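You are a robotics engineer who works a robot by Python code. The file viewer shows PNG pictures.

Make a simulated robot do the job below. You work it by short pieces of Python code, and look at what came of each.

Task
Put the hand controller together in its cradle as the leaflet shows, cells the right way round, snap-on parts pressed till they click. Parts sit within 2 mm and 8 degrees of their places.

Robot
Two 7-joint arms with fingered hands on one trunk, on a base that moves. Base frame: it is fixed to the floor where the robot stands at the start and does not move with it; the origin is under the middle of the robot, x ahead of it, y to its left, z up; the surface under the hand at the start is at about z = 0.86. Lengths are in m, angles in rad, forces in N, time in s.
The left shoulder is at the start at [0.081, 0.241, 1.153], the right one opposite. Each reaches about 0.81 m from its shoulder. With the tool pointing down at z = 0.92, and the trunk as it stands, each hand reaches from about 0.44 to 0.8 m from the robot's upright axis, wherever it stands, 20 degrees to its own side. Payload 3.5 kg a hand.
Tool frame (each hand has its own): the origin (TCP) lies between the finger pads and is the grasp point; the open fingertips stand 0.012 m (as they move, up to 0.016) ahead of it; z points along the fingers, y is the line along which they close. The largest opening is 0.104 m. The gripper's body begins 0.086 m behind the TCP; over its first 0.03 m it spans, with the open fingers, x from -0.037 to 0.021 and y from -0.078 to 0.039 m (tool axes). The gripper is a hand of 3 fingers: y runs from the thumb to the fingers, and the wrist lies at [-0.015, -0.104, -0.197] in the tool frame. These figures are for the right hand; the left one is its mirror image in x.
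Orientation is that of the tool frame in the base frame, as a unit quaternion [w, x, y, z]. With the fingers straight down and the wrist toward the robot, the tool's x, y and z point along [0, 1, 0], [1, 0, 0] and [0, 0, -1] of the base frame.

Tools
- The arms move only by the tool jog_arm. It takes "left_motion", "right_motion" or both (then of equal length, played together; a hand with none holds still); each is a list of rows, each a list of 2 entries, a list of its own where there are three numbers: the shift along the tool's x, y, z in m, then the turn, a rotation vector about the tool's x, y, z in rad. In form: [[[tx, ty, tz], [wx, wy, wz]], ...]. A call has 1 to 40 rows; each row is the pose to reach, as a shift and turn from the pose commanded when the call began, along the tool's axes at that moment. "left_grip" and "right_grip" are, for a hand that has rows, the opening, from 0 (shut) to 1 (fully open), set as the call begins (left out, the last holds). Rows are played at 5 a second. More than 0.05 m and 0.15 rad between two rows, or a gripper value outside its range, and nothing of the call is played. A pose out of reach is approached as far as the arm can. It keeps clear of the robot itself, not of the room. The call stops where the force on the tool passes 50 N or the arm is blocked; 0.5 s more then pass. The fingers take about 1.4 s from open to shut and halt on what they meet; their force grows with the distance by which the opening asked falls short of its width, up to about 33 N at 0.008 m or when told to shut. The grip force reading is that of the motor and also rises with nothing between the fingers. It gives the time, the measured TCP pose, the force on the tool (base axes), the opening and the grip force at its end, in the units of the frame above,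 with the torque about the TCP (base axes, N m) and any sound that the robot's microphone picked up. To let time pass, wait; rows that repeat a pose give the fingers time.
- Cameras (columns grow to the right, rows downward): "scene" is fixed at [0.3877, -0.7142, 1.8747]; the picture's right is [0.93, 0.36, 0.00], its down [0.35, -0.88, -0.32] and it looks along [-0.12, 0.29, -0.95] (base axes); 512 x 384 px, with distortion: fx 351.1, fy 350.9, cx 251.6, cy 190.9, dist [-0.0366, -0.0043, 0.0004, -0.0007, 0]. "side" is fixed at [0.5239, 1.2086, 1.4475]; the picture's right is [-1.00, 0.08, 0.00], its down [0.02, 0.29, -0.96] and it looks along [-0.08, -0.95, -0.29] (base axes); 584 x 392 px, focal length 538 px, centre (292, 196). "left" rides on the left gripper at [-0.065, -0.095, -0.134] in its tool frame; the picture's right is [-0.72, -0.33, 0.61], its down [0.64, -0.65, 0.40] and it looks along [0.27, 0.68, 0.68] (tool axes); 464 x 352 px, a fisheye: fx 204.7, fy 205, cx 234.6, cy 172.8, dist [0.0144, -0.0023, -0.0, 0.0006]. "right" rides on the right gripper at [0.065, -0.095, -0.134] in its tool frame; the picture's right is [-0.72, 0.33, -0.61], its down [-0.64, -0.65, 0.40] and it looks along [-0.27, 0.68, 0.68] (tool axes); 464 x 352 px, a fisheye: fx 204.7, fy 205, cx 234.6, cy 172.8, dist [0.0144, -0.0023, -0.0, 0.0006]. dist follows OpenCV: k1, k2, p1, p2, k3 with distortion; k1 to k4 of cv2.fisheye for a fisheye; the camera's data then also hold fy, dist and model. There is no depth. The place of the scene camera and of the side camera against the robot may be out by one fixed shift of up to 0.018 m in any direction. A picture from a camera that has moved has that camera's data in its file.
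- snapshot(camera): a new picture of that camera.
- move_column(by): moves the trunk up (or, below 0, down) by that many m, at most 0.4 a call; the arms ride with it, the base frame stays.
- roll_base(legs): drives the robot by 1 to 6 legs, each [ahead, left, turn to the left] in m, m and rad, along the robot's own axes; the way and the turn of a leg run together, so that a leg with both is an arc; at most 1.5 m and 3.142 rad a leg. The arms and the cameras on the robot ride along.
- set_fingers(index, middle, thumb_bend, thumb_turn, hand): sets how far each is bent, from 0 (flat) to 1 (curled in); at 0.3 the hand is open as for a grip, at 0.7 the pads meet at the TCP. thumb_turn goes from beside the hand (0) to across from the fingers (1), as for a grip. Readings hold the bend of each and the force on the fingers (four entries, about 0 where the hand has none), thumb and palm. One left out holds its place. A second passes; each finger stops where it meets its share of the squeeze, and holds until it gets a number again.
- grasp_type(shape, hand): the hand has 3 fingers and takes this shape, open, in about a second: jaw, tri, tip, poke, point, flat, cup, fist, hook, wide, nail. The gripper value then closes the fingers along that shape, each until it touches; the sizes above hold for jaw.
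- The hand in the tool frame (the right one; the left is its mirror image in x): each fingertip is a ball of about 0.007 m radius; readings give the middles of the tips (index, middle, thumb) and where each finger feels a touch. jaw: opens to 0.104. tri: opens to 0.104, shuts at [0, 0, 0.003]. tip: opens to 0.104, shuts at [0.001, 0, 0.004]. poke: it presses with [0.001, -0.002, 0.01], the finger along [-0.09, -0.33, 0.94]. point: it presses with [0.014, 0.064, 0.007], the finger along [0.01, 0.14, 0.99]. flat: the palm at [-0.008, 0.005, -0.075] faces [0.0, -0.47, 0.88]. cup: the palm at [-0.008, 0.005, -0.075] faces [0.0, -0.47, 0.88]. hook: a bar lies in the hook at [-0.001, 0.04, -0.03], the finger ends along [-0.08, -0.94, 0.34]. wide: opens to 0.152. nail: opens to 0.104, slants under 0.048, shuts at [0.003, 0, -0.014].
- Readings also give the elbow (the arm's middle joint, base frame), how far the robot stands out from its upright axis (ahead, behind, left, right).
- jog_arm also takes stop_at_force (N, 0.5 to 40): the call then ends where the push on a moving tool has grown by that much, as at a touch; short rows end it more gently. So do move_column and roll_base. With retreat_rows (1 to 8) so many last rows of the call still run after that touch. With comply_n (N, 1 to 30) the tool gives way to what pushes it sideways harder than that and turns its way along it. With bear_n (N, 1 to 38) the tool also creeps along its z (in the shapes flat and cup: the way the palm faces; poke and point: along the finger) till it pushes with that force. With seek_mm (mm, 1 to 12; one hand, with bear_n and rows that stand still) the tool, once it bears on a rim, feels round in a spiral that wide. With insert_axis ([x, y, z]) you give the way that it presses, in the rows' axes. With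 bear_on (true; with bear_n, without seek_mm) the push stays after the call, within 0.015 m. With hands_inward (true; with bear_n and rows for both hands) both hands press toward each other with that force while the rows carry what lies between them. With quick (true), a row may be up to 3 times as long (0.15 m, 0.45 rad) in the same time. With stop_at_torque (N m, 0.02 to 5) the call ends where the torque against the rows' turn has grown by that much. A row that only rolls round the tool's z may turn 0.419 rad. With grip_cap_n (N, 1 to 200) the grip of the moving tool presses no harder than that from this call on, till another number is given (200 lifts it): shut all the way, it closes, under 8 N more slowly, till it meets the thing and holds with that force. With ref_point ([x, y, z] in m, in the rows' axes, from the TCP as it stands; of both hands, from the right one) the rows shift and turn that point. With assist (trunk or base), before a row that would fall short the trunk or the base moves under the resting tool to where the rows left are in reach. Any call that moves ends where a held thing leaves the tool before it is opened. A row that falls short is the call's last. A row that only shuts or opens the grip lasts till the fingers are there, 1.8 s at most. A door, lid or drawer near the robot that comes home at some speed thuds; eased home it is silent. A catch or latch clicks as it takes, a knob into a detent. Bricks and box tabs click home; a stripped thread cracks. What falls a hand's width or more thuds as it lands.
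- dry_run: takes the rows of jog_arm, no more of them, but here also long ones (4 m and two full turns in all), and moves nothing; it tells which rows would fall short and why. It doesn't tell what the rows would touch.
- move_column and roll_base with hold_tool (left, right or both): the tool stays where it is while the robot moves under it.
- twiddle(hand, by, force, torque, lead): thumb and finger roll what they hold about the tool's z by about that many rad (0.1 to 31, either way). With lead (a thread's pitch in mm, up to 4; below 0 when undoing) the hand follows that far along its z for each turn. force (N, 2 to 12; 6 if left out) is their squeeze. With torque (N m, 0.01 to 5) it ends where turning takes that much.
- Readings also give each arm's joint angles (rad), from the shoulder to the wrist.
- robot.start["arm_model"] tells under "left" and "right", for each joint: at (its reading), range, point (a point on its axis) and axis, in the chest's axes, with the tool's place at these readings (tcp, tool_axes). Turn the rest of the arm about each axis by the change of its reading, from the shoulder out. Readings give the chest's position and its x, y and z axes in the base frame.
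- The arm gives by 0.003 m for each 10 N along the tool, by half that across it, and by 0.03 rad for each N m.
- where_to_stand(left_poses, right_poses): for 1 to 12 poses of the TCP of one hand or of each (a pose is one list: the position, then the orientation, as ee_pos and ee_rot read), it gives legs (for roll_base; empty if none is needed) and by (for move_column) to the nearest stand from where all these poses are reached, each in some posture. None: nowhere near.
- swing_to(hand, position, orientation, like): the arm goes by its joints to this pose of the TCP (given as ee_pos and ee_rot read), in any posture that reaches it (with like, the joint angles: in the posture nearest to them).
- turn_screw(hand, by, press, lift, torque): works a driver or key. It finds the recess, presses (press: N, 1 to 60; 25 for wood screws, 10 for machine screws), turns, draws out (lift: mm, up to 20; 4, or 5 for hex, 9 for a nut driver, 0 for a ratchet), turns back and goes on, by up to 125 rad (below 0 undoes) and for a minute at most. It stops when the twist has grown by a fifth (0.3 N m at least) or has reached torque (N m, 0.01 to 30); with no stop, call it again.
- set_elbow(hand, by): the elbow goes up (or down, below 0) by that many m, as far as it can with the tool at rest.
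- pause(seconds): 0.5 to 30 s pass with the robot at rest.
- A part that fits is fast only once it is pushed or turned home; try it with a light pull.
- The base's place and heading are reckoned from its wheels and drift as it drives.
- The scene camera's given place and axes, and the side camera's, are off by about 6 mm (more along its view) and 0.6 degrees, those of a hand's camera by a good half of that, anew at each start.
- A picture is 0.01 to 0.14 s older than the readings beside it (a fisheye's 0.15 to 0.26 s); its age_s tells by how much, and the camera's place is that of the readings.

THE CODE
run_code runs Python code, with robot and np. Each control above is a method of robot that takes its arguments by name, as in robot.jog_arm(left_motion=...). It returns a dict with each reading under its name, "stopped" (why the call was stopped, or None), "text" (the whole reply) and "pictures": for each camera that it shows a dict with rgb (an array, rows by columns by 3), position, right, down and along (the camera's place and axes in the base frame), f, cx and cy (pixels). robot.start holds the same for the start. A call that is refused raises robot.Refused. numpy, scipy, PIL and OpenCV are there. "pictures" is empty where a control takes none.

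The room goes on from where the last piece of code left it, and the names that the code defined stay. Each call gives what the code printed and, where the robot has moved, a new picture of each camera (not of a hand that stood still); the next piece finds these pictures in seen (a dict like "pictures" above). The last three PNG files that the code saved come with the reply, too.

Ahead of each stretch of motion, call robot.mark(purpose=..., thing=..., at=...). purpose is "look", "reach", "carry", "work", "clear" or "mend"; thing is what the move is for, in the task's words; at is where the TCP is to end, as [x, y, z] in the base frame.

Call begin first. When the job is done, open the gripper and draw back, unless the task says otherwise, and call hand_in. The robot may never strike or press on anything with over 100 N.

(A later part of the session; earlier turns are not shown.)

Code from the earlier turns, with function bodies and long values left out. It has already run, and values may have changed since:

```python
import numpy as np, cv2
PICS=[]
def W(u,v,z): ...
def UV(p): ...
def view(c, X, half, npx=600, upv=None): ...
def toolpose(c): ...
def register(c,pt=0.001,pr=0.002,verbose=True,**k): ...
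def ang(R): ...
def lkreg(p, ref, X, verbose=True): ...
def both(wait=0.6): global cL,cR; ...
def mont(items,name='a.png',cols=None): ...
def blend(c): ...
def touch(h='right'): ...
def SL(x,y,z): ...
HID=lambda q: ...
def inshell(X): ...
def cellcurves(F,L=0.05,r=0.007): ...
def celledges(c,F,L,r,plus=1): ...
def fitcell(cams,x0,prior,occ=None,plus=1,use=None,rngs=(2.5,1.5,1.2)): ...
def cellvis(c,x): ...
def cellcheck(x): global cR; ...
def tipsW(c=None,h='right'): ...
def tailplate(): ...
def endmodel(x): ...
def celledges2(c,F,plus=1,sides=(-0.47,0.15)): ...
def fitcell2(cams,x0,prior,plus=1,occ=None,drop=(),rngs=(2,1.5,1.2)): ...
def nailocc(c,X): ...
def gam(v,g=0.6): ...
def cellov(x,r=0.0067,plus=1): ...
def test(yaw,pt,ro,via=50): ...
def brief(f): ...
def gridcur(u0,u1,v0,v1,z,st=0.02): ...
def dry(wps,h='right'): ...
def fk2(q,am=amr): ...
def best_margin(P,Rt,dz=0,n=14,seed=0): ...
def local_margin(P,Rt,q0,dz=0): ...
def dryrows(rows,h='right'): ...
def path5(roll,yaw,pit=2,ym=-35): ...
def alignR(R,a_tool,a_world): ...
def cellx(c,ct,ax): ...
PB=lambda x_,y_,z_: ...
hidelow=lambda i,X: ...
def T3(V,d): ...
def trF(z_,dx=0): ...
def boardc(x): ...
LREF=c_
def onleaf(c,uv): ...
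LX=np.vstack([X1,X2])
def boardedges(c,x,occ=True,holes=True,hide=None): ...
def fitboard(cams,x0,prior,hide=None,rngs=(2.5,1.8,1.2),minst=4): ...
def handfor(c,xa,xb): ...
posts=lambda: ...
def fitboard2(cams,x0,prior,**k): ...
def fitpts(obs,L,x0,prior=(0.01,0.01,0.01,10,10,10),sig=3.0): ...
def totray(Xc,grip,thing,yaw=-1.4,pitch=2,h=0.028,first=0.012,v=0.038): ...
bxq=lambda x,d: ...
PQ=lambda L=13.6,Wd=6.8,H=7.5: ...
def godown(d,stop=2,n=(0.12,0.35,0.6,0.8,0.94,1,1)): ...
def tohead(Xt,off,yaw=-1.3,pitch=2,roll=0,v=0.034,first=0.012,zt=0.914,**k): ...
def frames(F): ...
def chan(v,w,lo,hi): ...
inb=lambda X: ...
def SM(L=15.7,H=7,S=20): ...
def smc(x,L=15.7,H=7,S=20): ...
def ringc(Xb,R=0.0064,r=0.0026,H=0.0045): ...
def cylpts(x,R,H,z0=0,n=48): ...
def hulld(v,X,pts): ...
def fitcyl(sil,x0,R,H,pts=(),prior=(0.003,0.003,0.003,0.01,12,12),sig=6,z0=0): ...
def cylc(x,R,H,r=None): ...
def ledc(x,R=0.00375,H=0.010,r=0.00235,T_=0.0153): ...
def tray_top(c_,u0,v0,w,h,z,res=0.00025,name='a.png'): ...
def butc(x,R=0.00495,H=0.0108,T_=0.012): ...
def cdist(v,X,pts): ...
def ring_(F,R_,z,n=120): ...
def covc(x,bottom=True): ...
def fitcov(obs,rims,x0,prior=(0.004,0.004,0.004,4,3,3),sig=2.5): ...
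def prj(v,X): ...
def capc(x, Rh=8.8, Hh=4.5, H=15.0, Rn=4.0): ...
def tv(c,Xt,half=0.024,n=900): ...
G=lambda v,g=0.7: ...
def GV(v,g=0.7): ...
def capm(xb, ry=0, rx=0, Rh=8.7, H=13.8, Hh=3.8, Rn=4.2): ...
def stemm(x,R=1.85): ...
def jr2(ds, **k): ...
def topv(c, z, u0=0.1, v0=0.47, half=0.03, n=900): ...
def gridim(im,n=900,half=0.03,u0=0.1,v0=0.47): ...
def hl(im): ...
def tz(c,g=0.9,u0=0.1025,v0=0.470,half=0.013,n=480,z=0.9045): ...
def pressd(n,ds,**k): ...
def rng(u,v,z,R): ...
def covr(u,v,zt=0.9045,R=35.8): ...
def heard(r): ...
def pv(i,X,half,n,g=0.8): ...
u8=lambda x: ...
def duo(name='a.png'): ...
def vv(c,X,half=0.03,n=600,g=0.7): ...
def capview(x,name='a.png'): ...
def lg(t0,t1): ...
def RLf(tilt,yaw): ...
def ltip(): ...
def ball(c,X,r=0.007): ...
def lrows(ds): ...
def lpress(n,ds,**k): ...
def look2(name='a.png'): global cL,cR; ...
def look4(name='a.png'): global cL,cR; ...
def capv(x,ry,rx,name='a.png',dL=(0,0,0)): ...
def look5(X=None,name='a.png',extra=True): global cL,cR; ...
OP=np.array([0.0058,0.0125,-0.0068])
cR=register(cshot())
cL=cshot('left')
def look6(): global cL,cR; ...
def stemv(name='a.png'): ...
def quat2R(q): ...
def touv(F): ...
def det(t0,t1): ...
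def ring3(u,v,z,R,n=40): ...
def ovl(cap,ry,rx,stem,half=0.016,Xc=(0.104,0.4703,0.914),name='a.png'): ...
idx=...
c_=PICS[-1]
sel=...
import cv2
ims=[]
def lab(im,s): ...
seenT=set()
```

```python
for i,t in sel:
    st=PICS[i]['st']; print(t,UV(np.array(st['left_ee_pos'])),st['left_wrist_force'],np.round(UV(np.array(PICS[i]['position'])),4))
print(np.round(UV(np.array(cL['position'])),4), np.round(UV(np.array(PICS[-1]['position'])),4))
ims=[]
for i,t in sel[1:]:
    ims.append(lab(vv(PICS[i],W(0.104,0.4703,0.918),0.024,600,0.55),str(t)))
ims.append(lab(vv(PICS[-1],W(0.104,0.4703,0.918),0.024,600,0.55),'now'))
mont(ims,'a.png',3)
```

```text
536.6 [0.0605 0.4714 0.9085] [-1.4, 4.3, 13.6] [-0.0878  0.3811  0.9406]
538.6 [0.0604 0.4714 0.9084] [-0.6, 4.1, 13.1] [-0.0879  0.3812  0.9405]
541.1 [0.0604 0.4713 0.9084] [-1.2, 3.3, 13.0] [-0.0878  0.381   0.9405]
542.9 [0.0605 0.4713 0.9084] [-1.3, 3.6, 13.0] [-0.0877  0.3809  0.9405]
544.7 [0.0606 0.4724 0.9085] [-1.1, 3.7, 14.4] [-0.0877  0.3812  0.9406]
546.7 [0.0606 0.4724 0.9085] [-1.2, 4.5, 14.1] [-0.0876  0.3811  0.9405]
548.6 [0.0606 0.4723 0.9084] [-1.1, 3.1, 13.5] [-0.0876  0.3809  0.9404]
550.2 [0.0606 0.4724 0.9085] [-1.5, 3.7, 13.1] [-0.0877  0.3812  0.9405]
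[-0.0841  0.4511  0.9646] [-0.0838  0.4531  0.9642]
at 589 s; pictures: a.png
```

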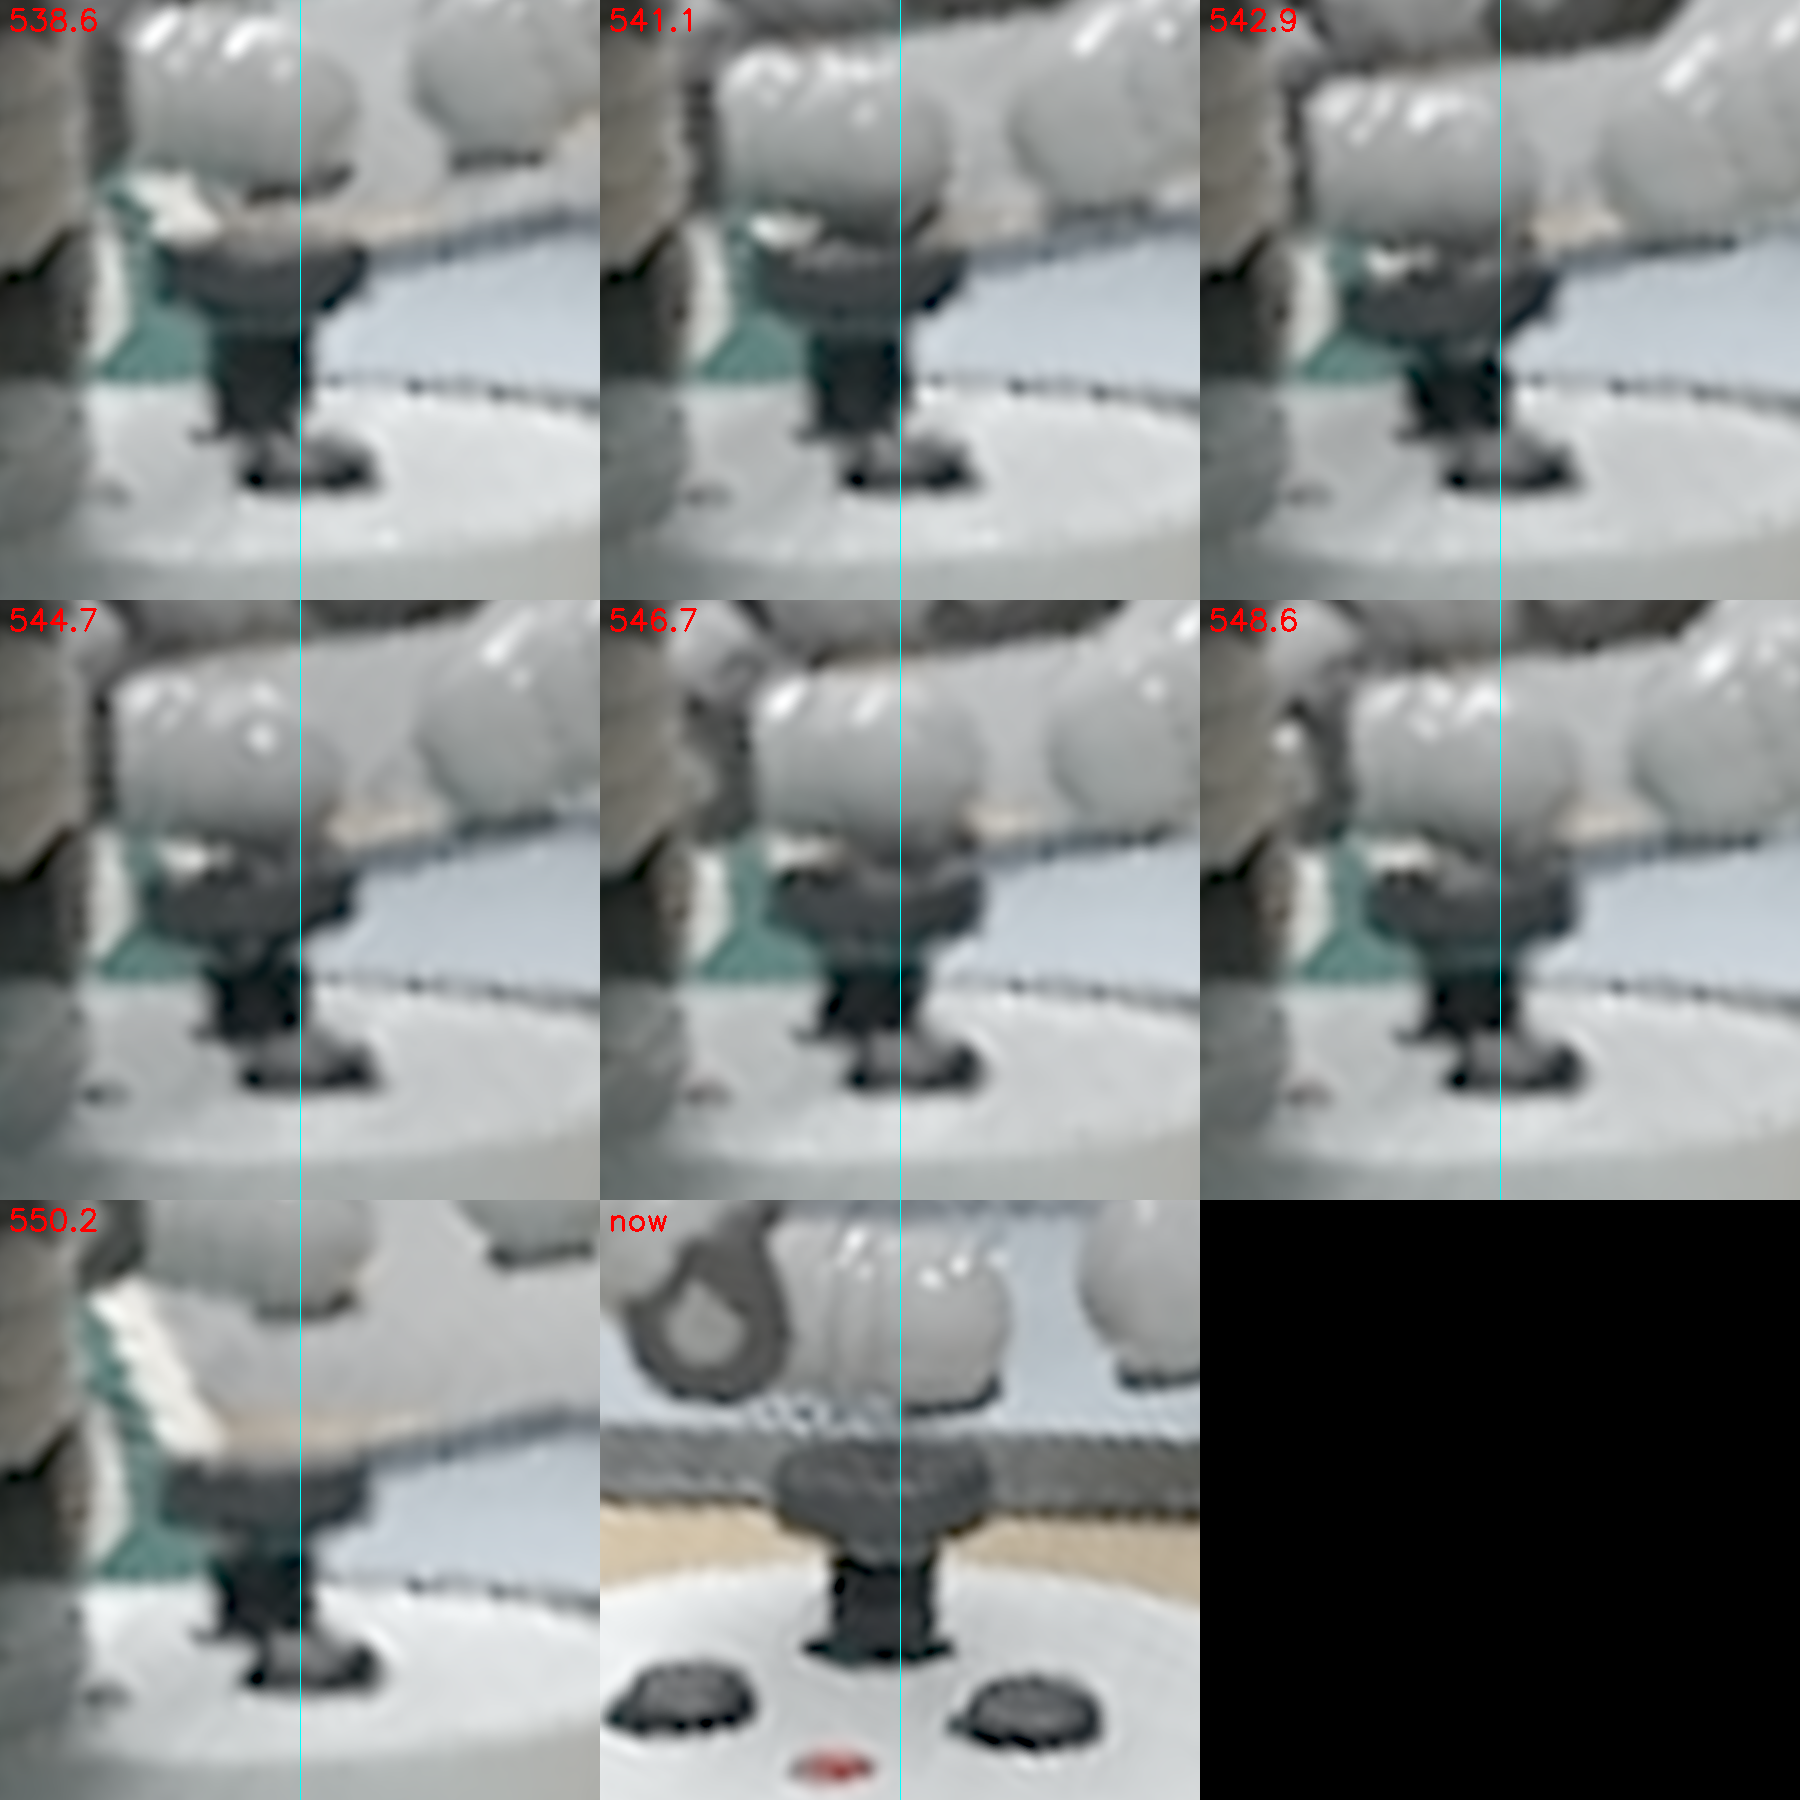

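```python
ims=[]
for i,t in sel[1:]+[(len(PICS)-1,'now')]:
    cc=register(PICS[i-1]); p_,R_=toolpose(cc)
    print(t,'tcp',np.round(UV(p_),4),'OP',np.round(UV(p_+R_@OP),4),ang(R_).round(2))
    v=view(cc,W(0.104,0.4703,0.918),0.018,600); g=G(v,0.55); im=u8(g['rgb'] if isinstance(g,dict) else g).copy()
    for cu in capm([0.104,0.4703,0.9053])[2:]:
        P=np.array([prj(v,X) for X in cu]).reshape(-1,2); cv2.polylines(im,[np.round(P*16).astype(np.int32)],False,(255,0,0),1,cv2.LINE_AA,4)
    ims.append(lab(im,str(t)))
mont(ims,'a.png',3)
```

```text
reg n 54 rms px 0.09 d [ 2.2  1.4  3.5 -5.4 -1.6 -3.4] tcp [0.1099 0.459  0.9172]
538.6 tcp [0.1099 0.459  0.9172] OP [0.1044 0.4723 0.9227] [-1.43  0.05 -5.95]
no marks
541.1 tcp [0.1059 0.4598 0.9171] OP [0.1004 0.473  0.9228] [-1.34 -0.28 -5.18]
reg n 56 rms px 0.32 d [ 1.6  1.5  2.8 -5.6 -0.7 -2.5] tcp [0.1099 0.4603 0.9104]
542.9 tcp [0.1099 0.4603 0.9104] OP [0.1044 0.4735 0.9161] [-1.4  -0.27 -5.25]
reg n 56 rms px 0.29 d [ 2.8  2.2  3.3 -4.9 -1.9 -2.9] tcp [0.1099 0.4585 0.9123]
544.7 tcp [0.1099 0.4585 0.9123] OP [0.1044 0.4718 0.9177] [-1.38 -0.   -5.79]
reg n 55 rms px 0.11 d [ 2.   2.   4.2 -6.9 -0.8 -3.7] tcp [0.1102 0.4562 0.9111]
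546.7 tcp [0.1102 0.4562 0.9111] OP [0.1047 0.4695 0.9166] [-1.42  0.04 -5.87]
reg n 55 rms px 0.11 d [ 1.3  1.5  4.3 -5.1 -1.  -3.1] tcp [0.1102 0.4576 0.9108]
548.6 tcp [0.1102 0.4576 0.9108] OP [0.1048 0.4708 0.9164] [-1.4  -0.23 -5.41]
reg n 56 rms px 0.08 d [ 1.8  1.   4.  -6.3 -2.1 -4.5] tcp [0.1111 0.4561 0.9254]
550.2 tcp [0.1111 0.4561 0.9254] OP [0.1056 0.4693 0.9308] [-1.38  0.06 -5.9 ]
reg n 47 rms px 0.10 d [ 1.6  1.6  3.4 -7.  -0.4 -3.2] tcp [0.1101 0.4568 0.9169]
now tcp [0.1101 0.4568 0.9169] OP [0.1046 0.4701 0.9223] [-1.48 -0.27 -6.06]
at 589 s; pictures: a.png
```

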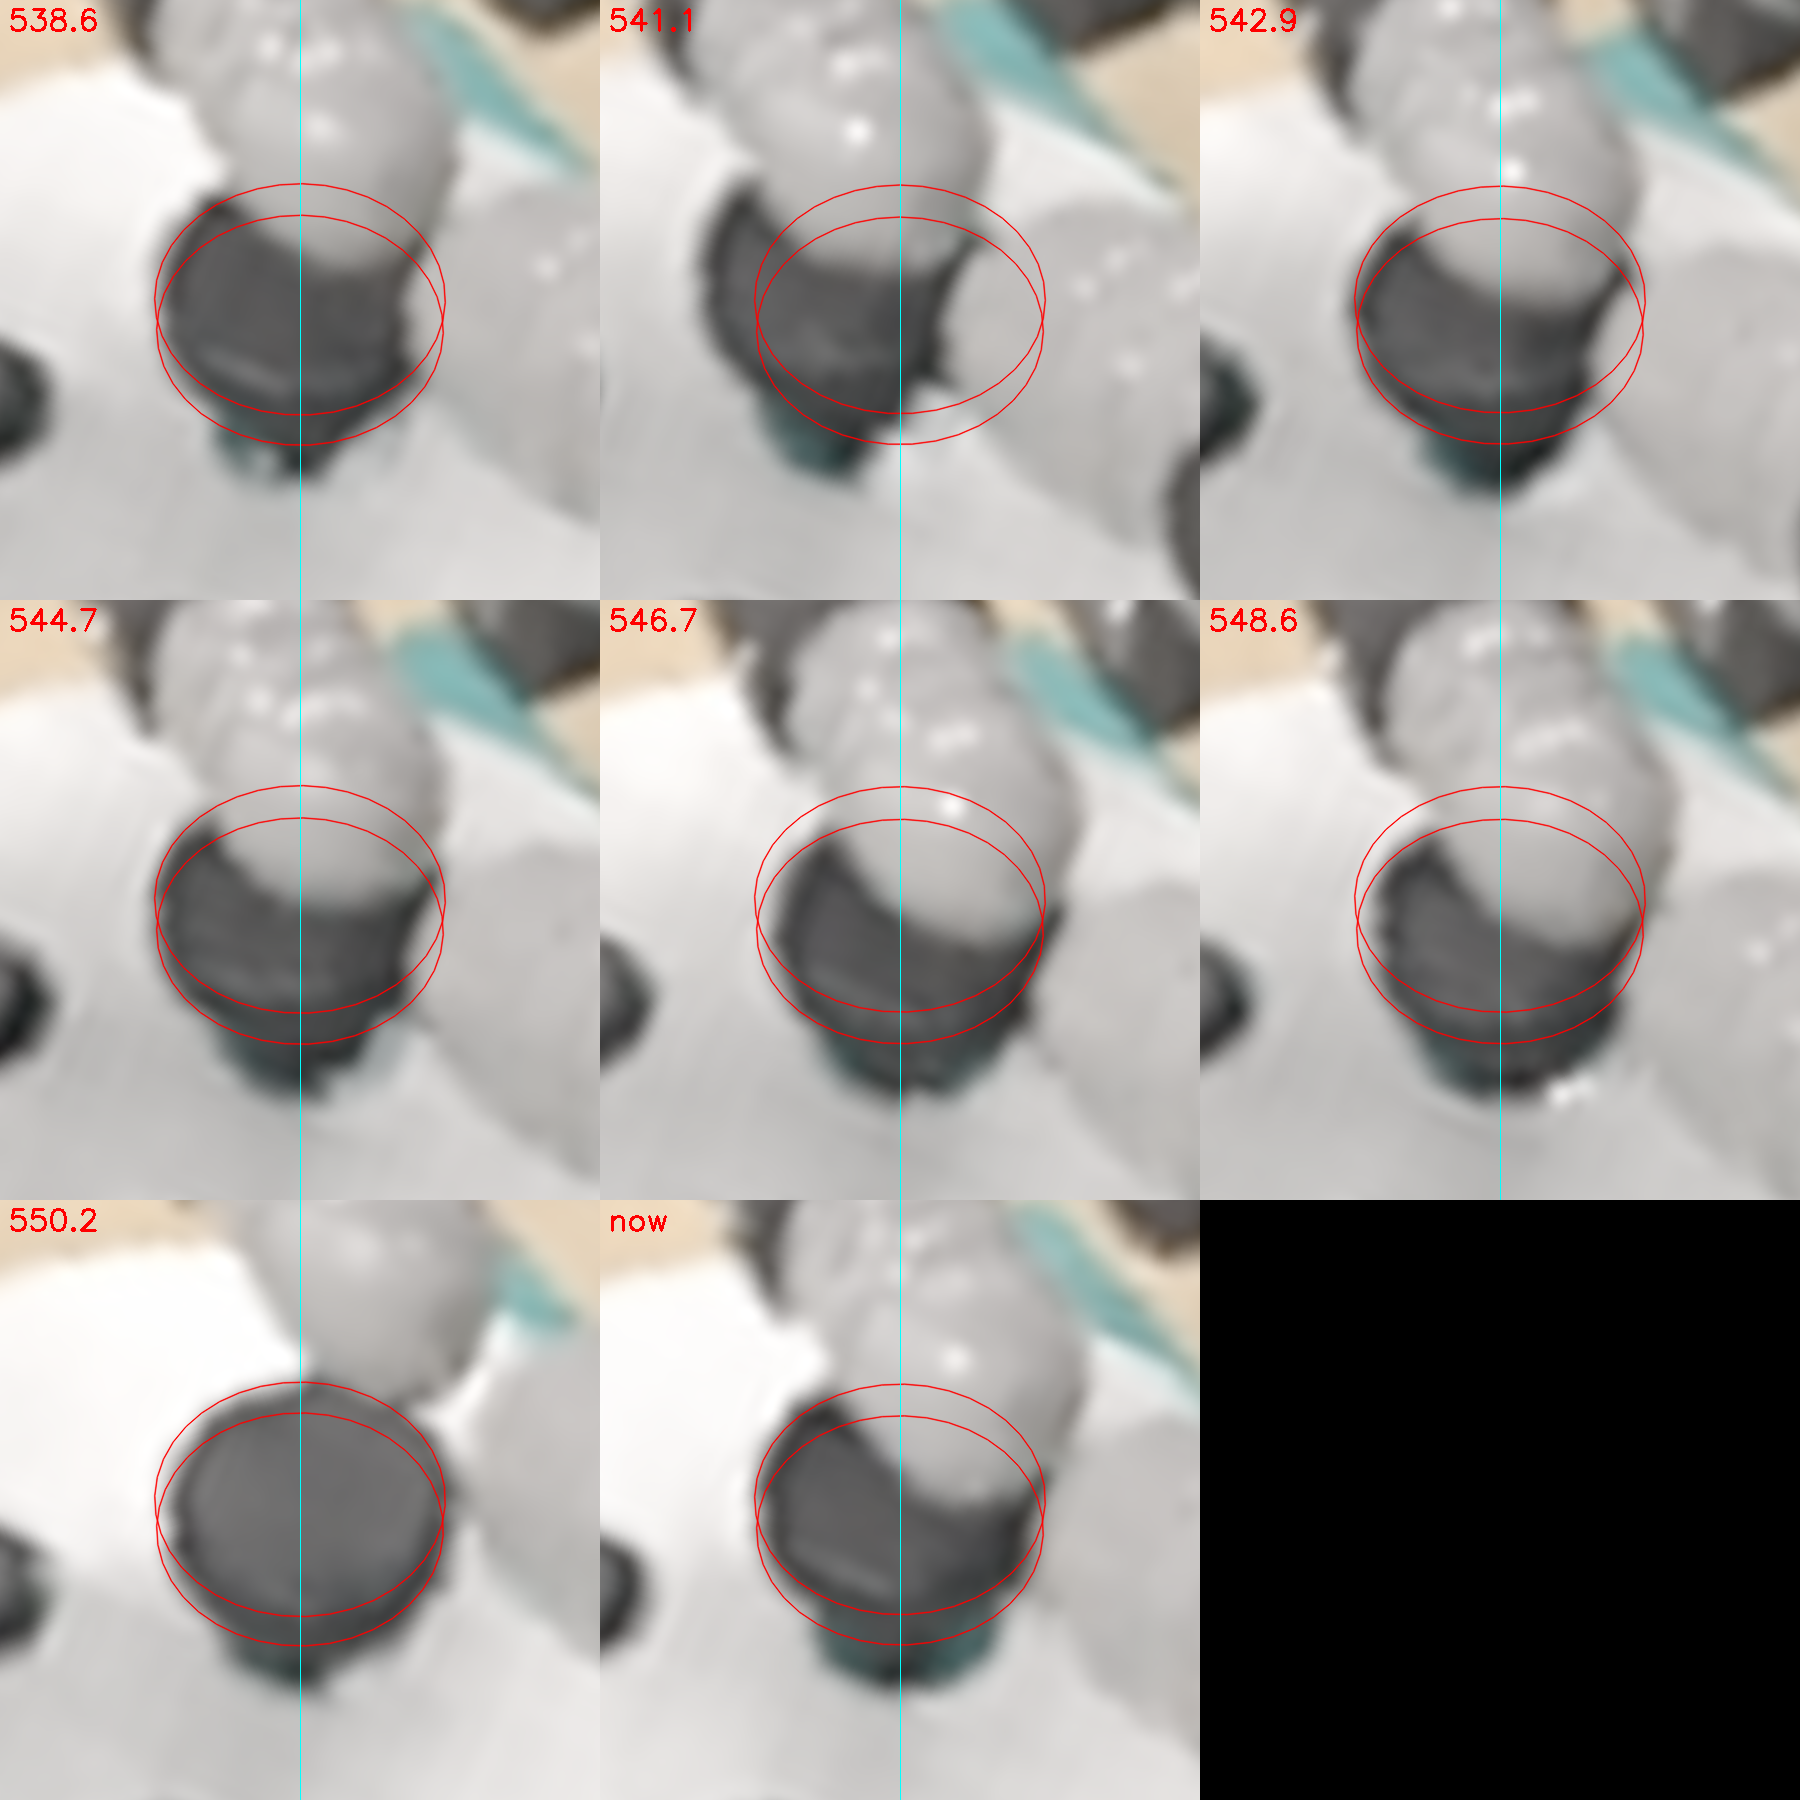

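```python
robot.mark(purpose='work',thing='stick cap',at=[float(a) for a in W(0.110,0.4565,0.911)])
r=godown([-0.0001,-0.0001,-0.0048],stop=2); print(heard(r), r.get('right_mean force'))
def chk(name='a.png'):
    both(0.5); p_,R_=toolpose(cR); print('   OP',np.round(UV(p_+R_@OP),4))
    ovl([0.1044,0.4701,0.9053],0,0,None,half=0.02,Xc=(0.104,0.4703,0.916),name=name)
chk()
```

```text
t 590.9 uvz [0.1088 0.4564 0.9162] ang [-1.4 -0.2 -6.1] F [ 0.2 -0.1  0.2] open 0.0051 ff 1.0 0.0 0.0 STOP
   | stopped in row 7 (right hand): the force on the tool changed by as much as was asked; the commanded pose now lies on the row's line, as far along as t
[] None
reg n 49 rms px 0.12 d [-0.2  0.7  0.8 -0.4 -0.8  0.5] tcp [0.11   0.4562 0.9144]
   reg ang [-1.47 -0.31 -6.15] cam [0.1095 0.4565 0.9154]
   OP [0.1046 0.4695 0.9198]
at 591 s; pictures: scene, side, a.png
```

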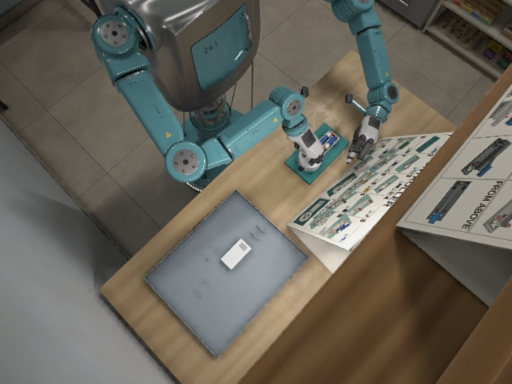

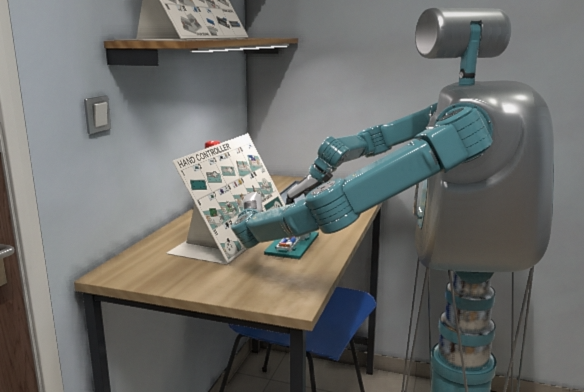

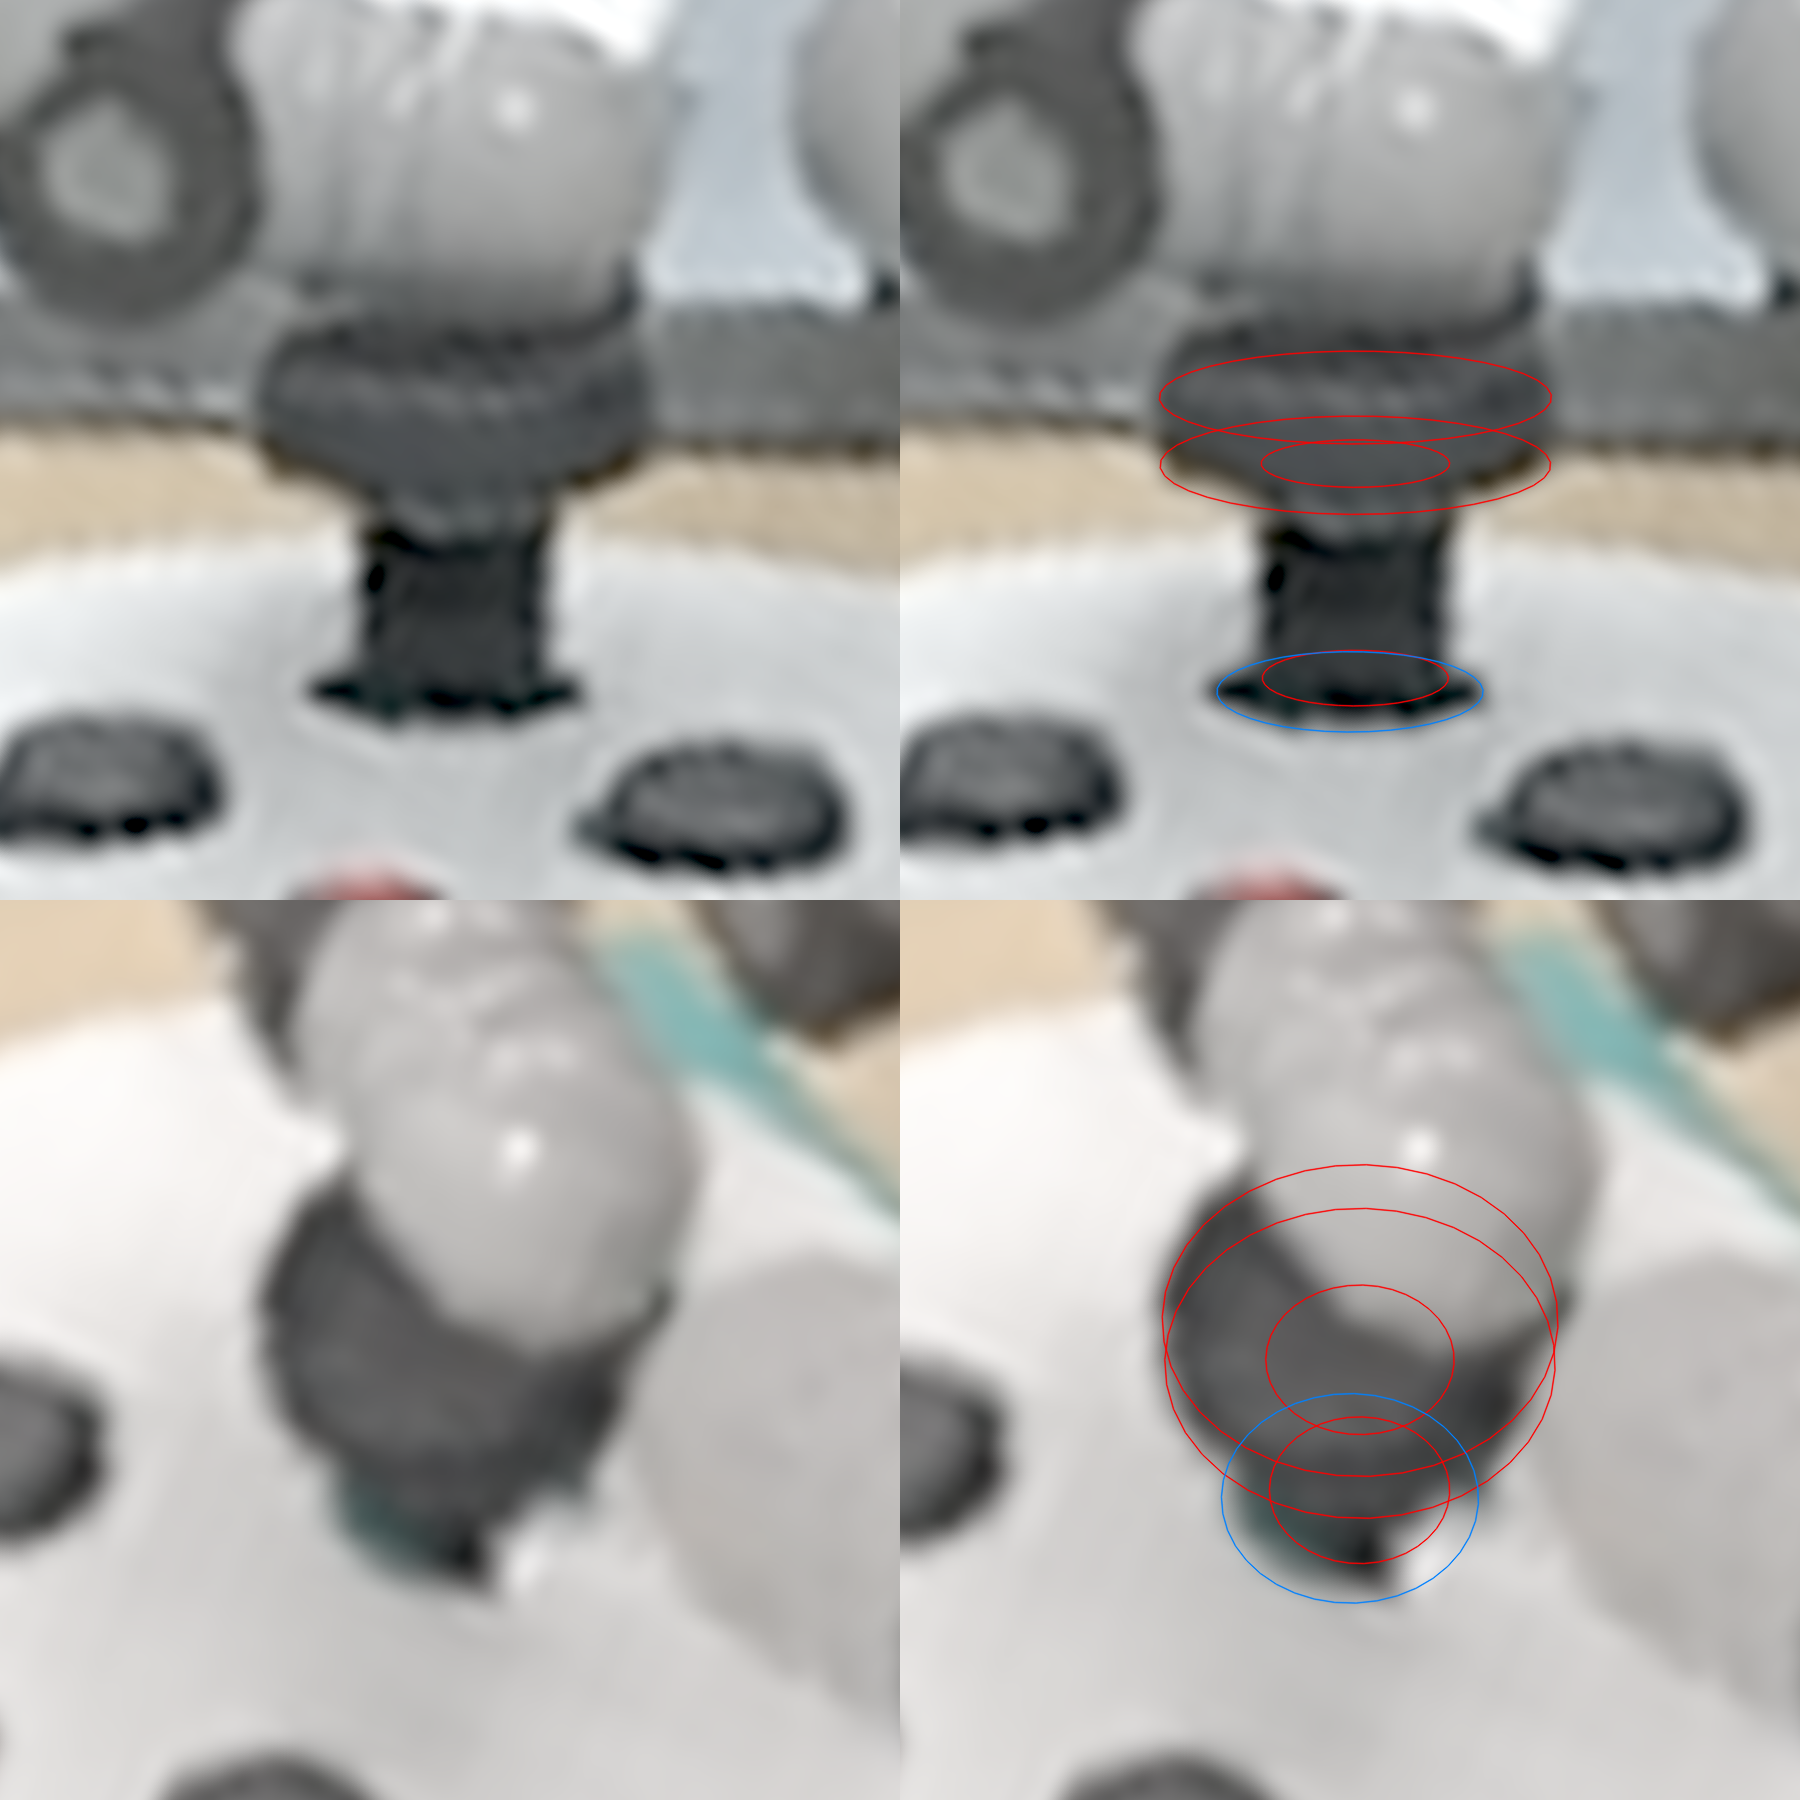

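```python
def mf(r):
    m=r.get('right_mean force'); return None if m is None else np.round(touv(m),2)
def ramp(du,dv,n=3,hold=4): return [(du*min(1,(i+1)/n),dv*min(1,(i+1)/n),0) for i in range(n+hold)]
r=pressd(7,ramp(0,-0.0003,3,5)); print(heard(r), mf(r), r['right_touch'][0])
chk()
```

```text
t 592.6 uvz [0.1091 0.4568 0.914 ] ang [-1.5 -0.5 -5.6] F [-0.4  0.1  7. ] open 0.0053 ff 7.9 0.0 0.0 
[] [0.24 0.31 7.45] [0.0062, 0.0133, -0.0067]
reg n 50 rms px 0.13 d [ 0.  -0.8  0.4 -0.2  0.5  0.4] tcp [0.1102 0.4567 0.9131]
   reg ang [-1.41 -0.48 -5.61] cam [0.1104 0.4559 0.9131]
   OP [0.1047 0.47   0.9187]
at 593 s; pictures: scene, side, a.png
```

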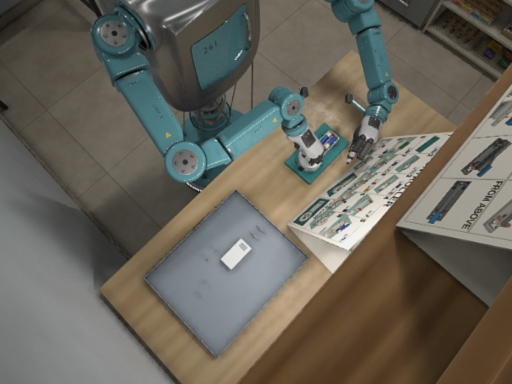

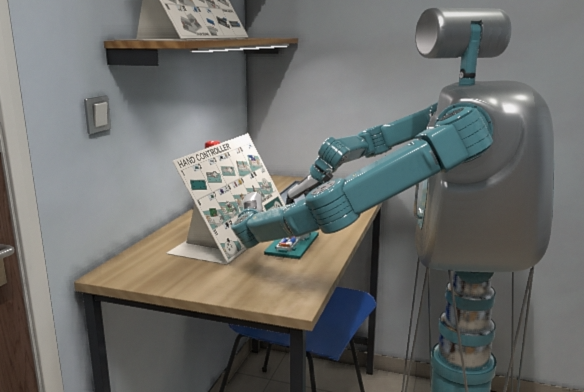

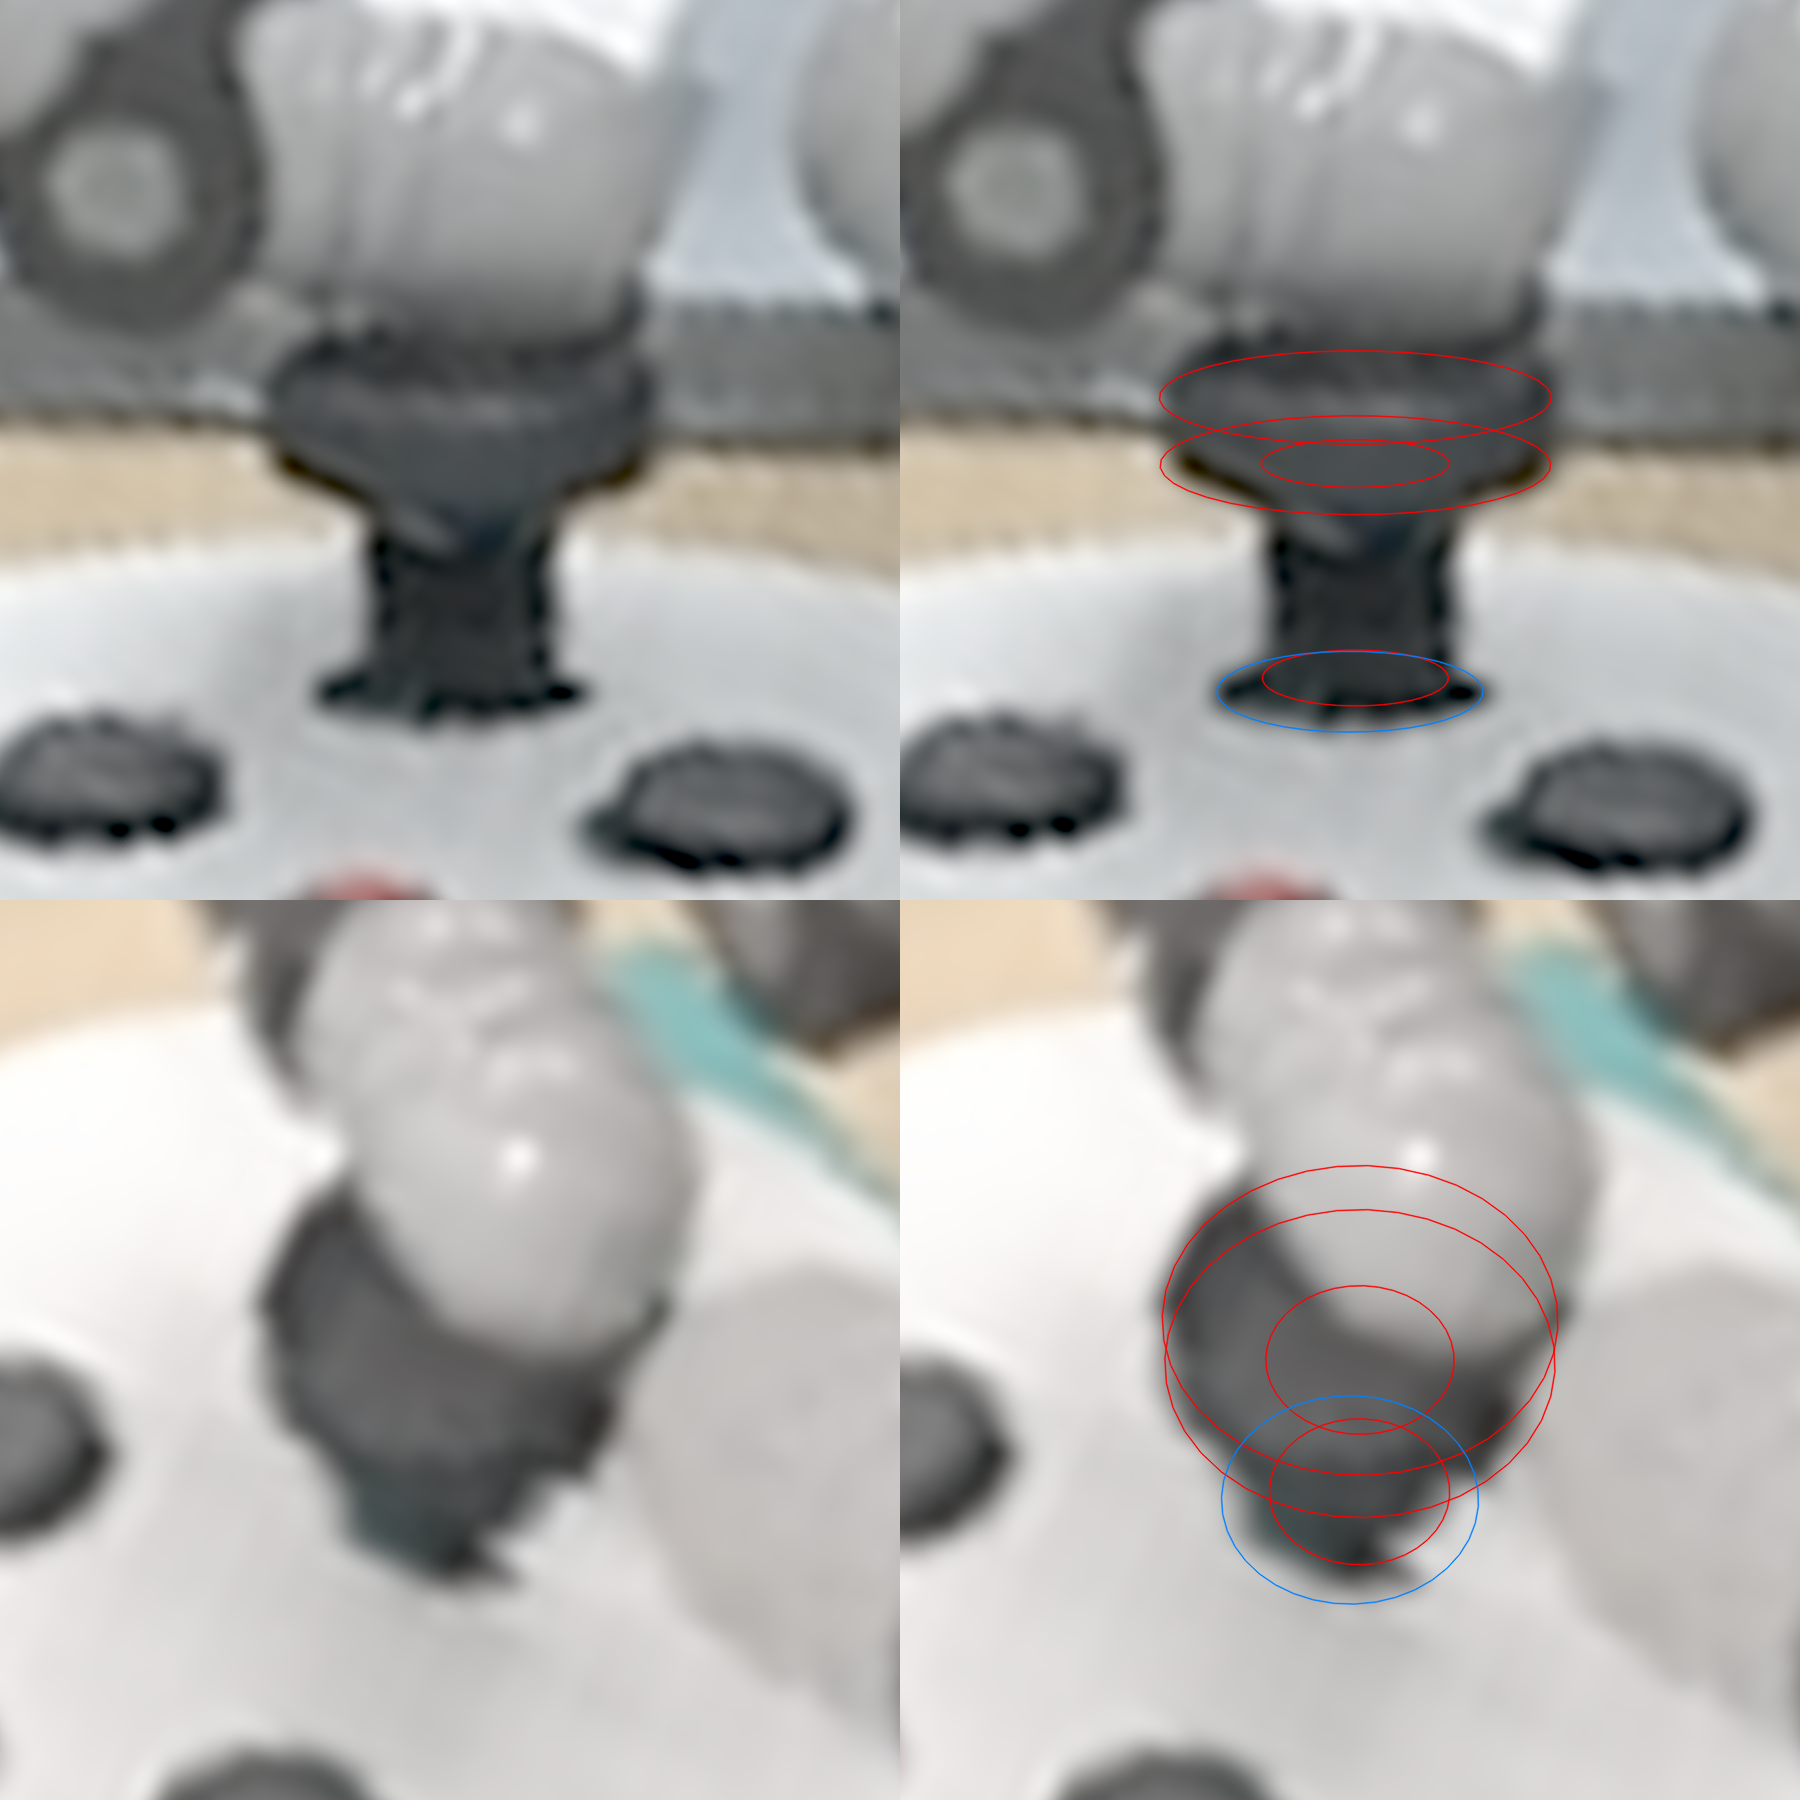

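```python
r=pressd(11,ramp(0,-0.0002,3,5)); print(heard(r), mf(r), r['right_touch'][0])
chk()
```

```text
t 594.5 uvz [0.1084 0.4569 0.9138] ang [-1.4 -0.5 -5.6] F [ 1.1 -1.2 10.2] open 0.0054 ff 10.4 0.0 0.0 
   | heard: snap, pop
['heard: snap, pop'] [ 0.47 -0.51 10.26] [0.0056, 0.013, -0.0067]
reg n 50 rms px 0.13 d [-1.1  0.2  0.8 -1.4  0.8  1.5] tcp [0.1095 0.4568 0.912 ]
   reg ang [-1.35 -0.57 -5.52] cam [0.1097 0.457  0.9133]
   OP [0.1041 0.47   0.9176]
at 594 s; pictures: scene, side, a.png
```

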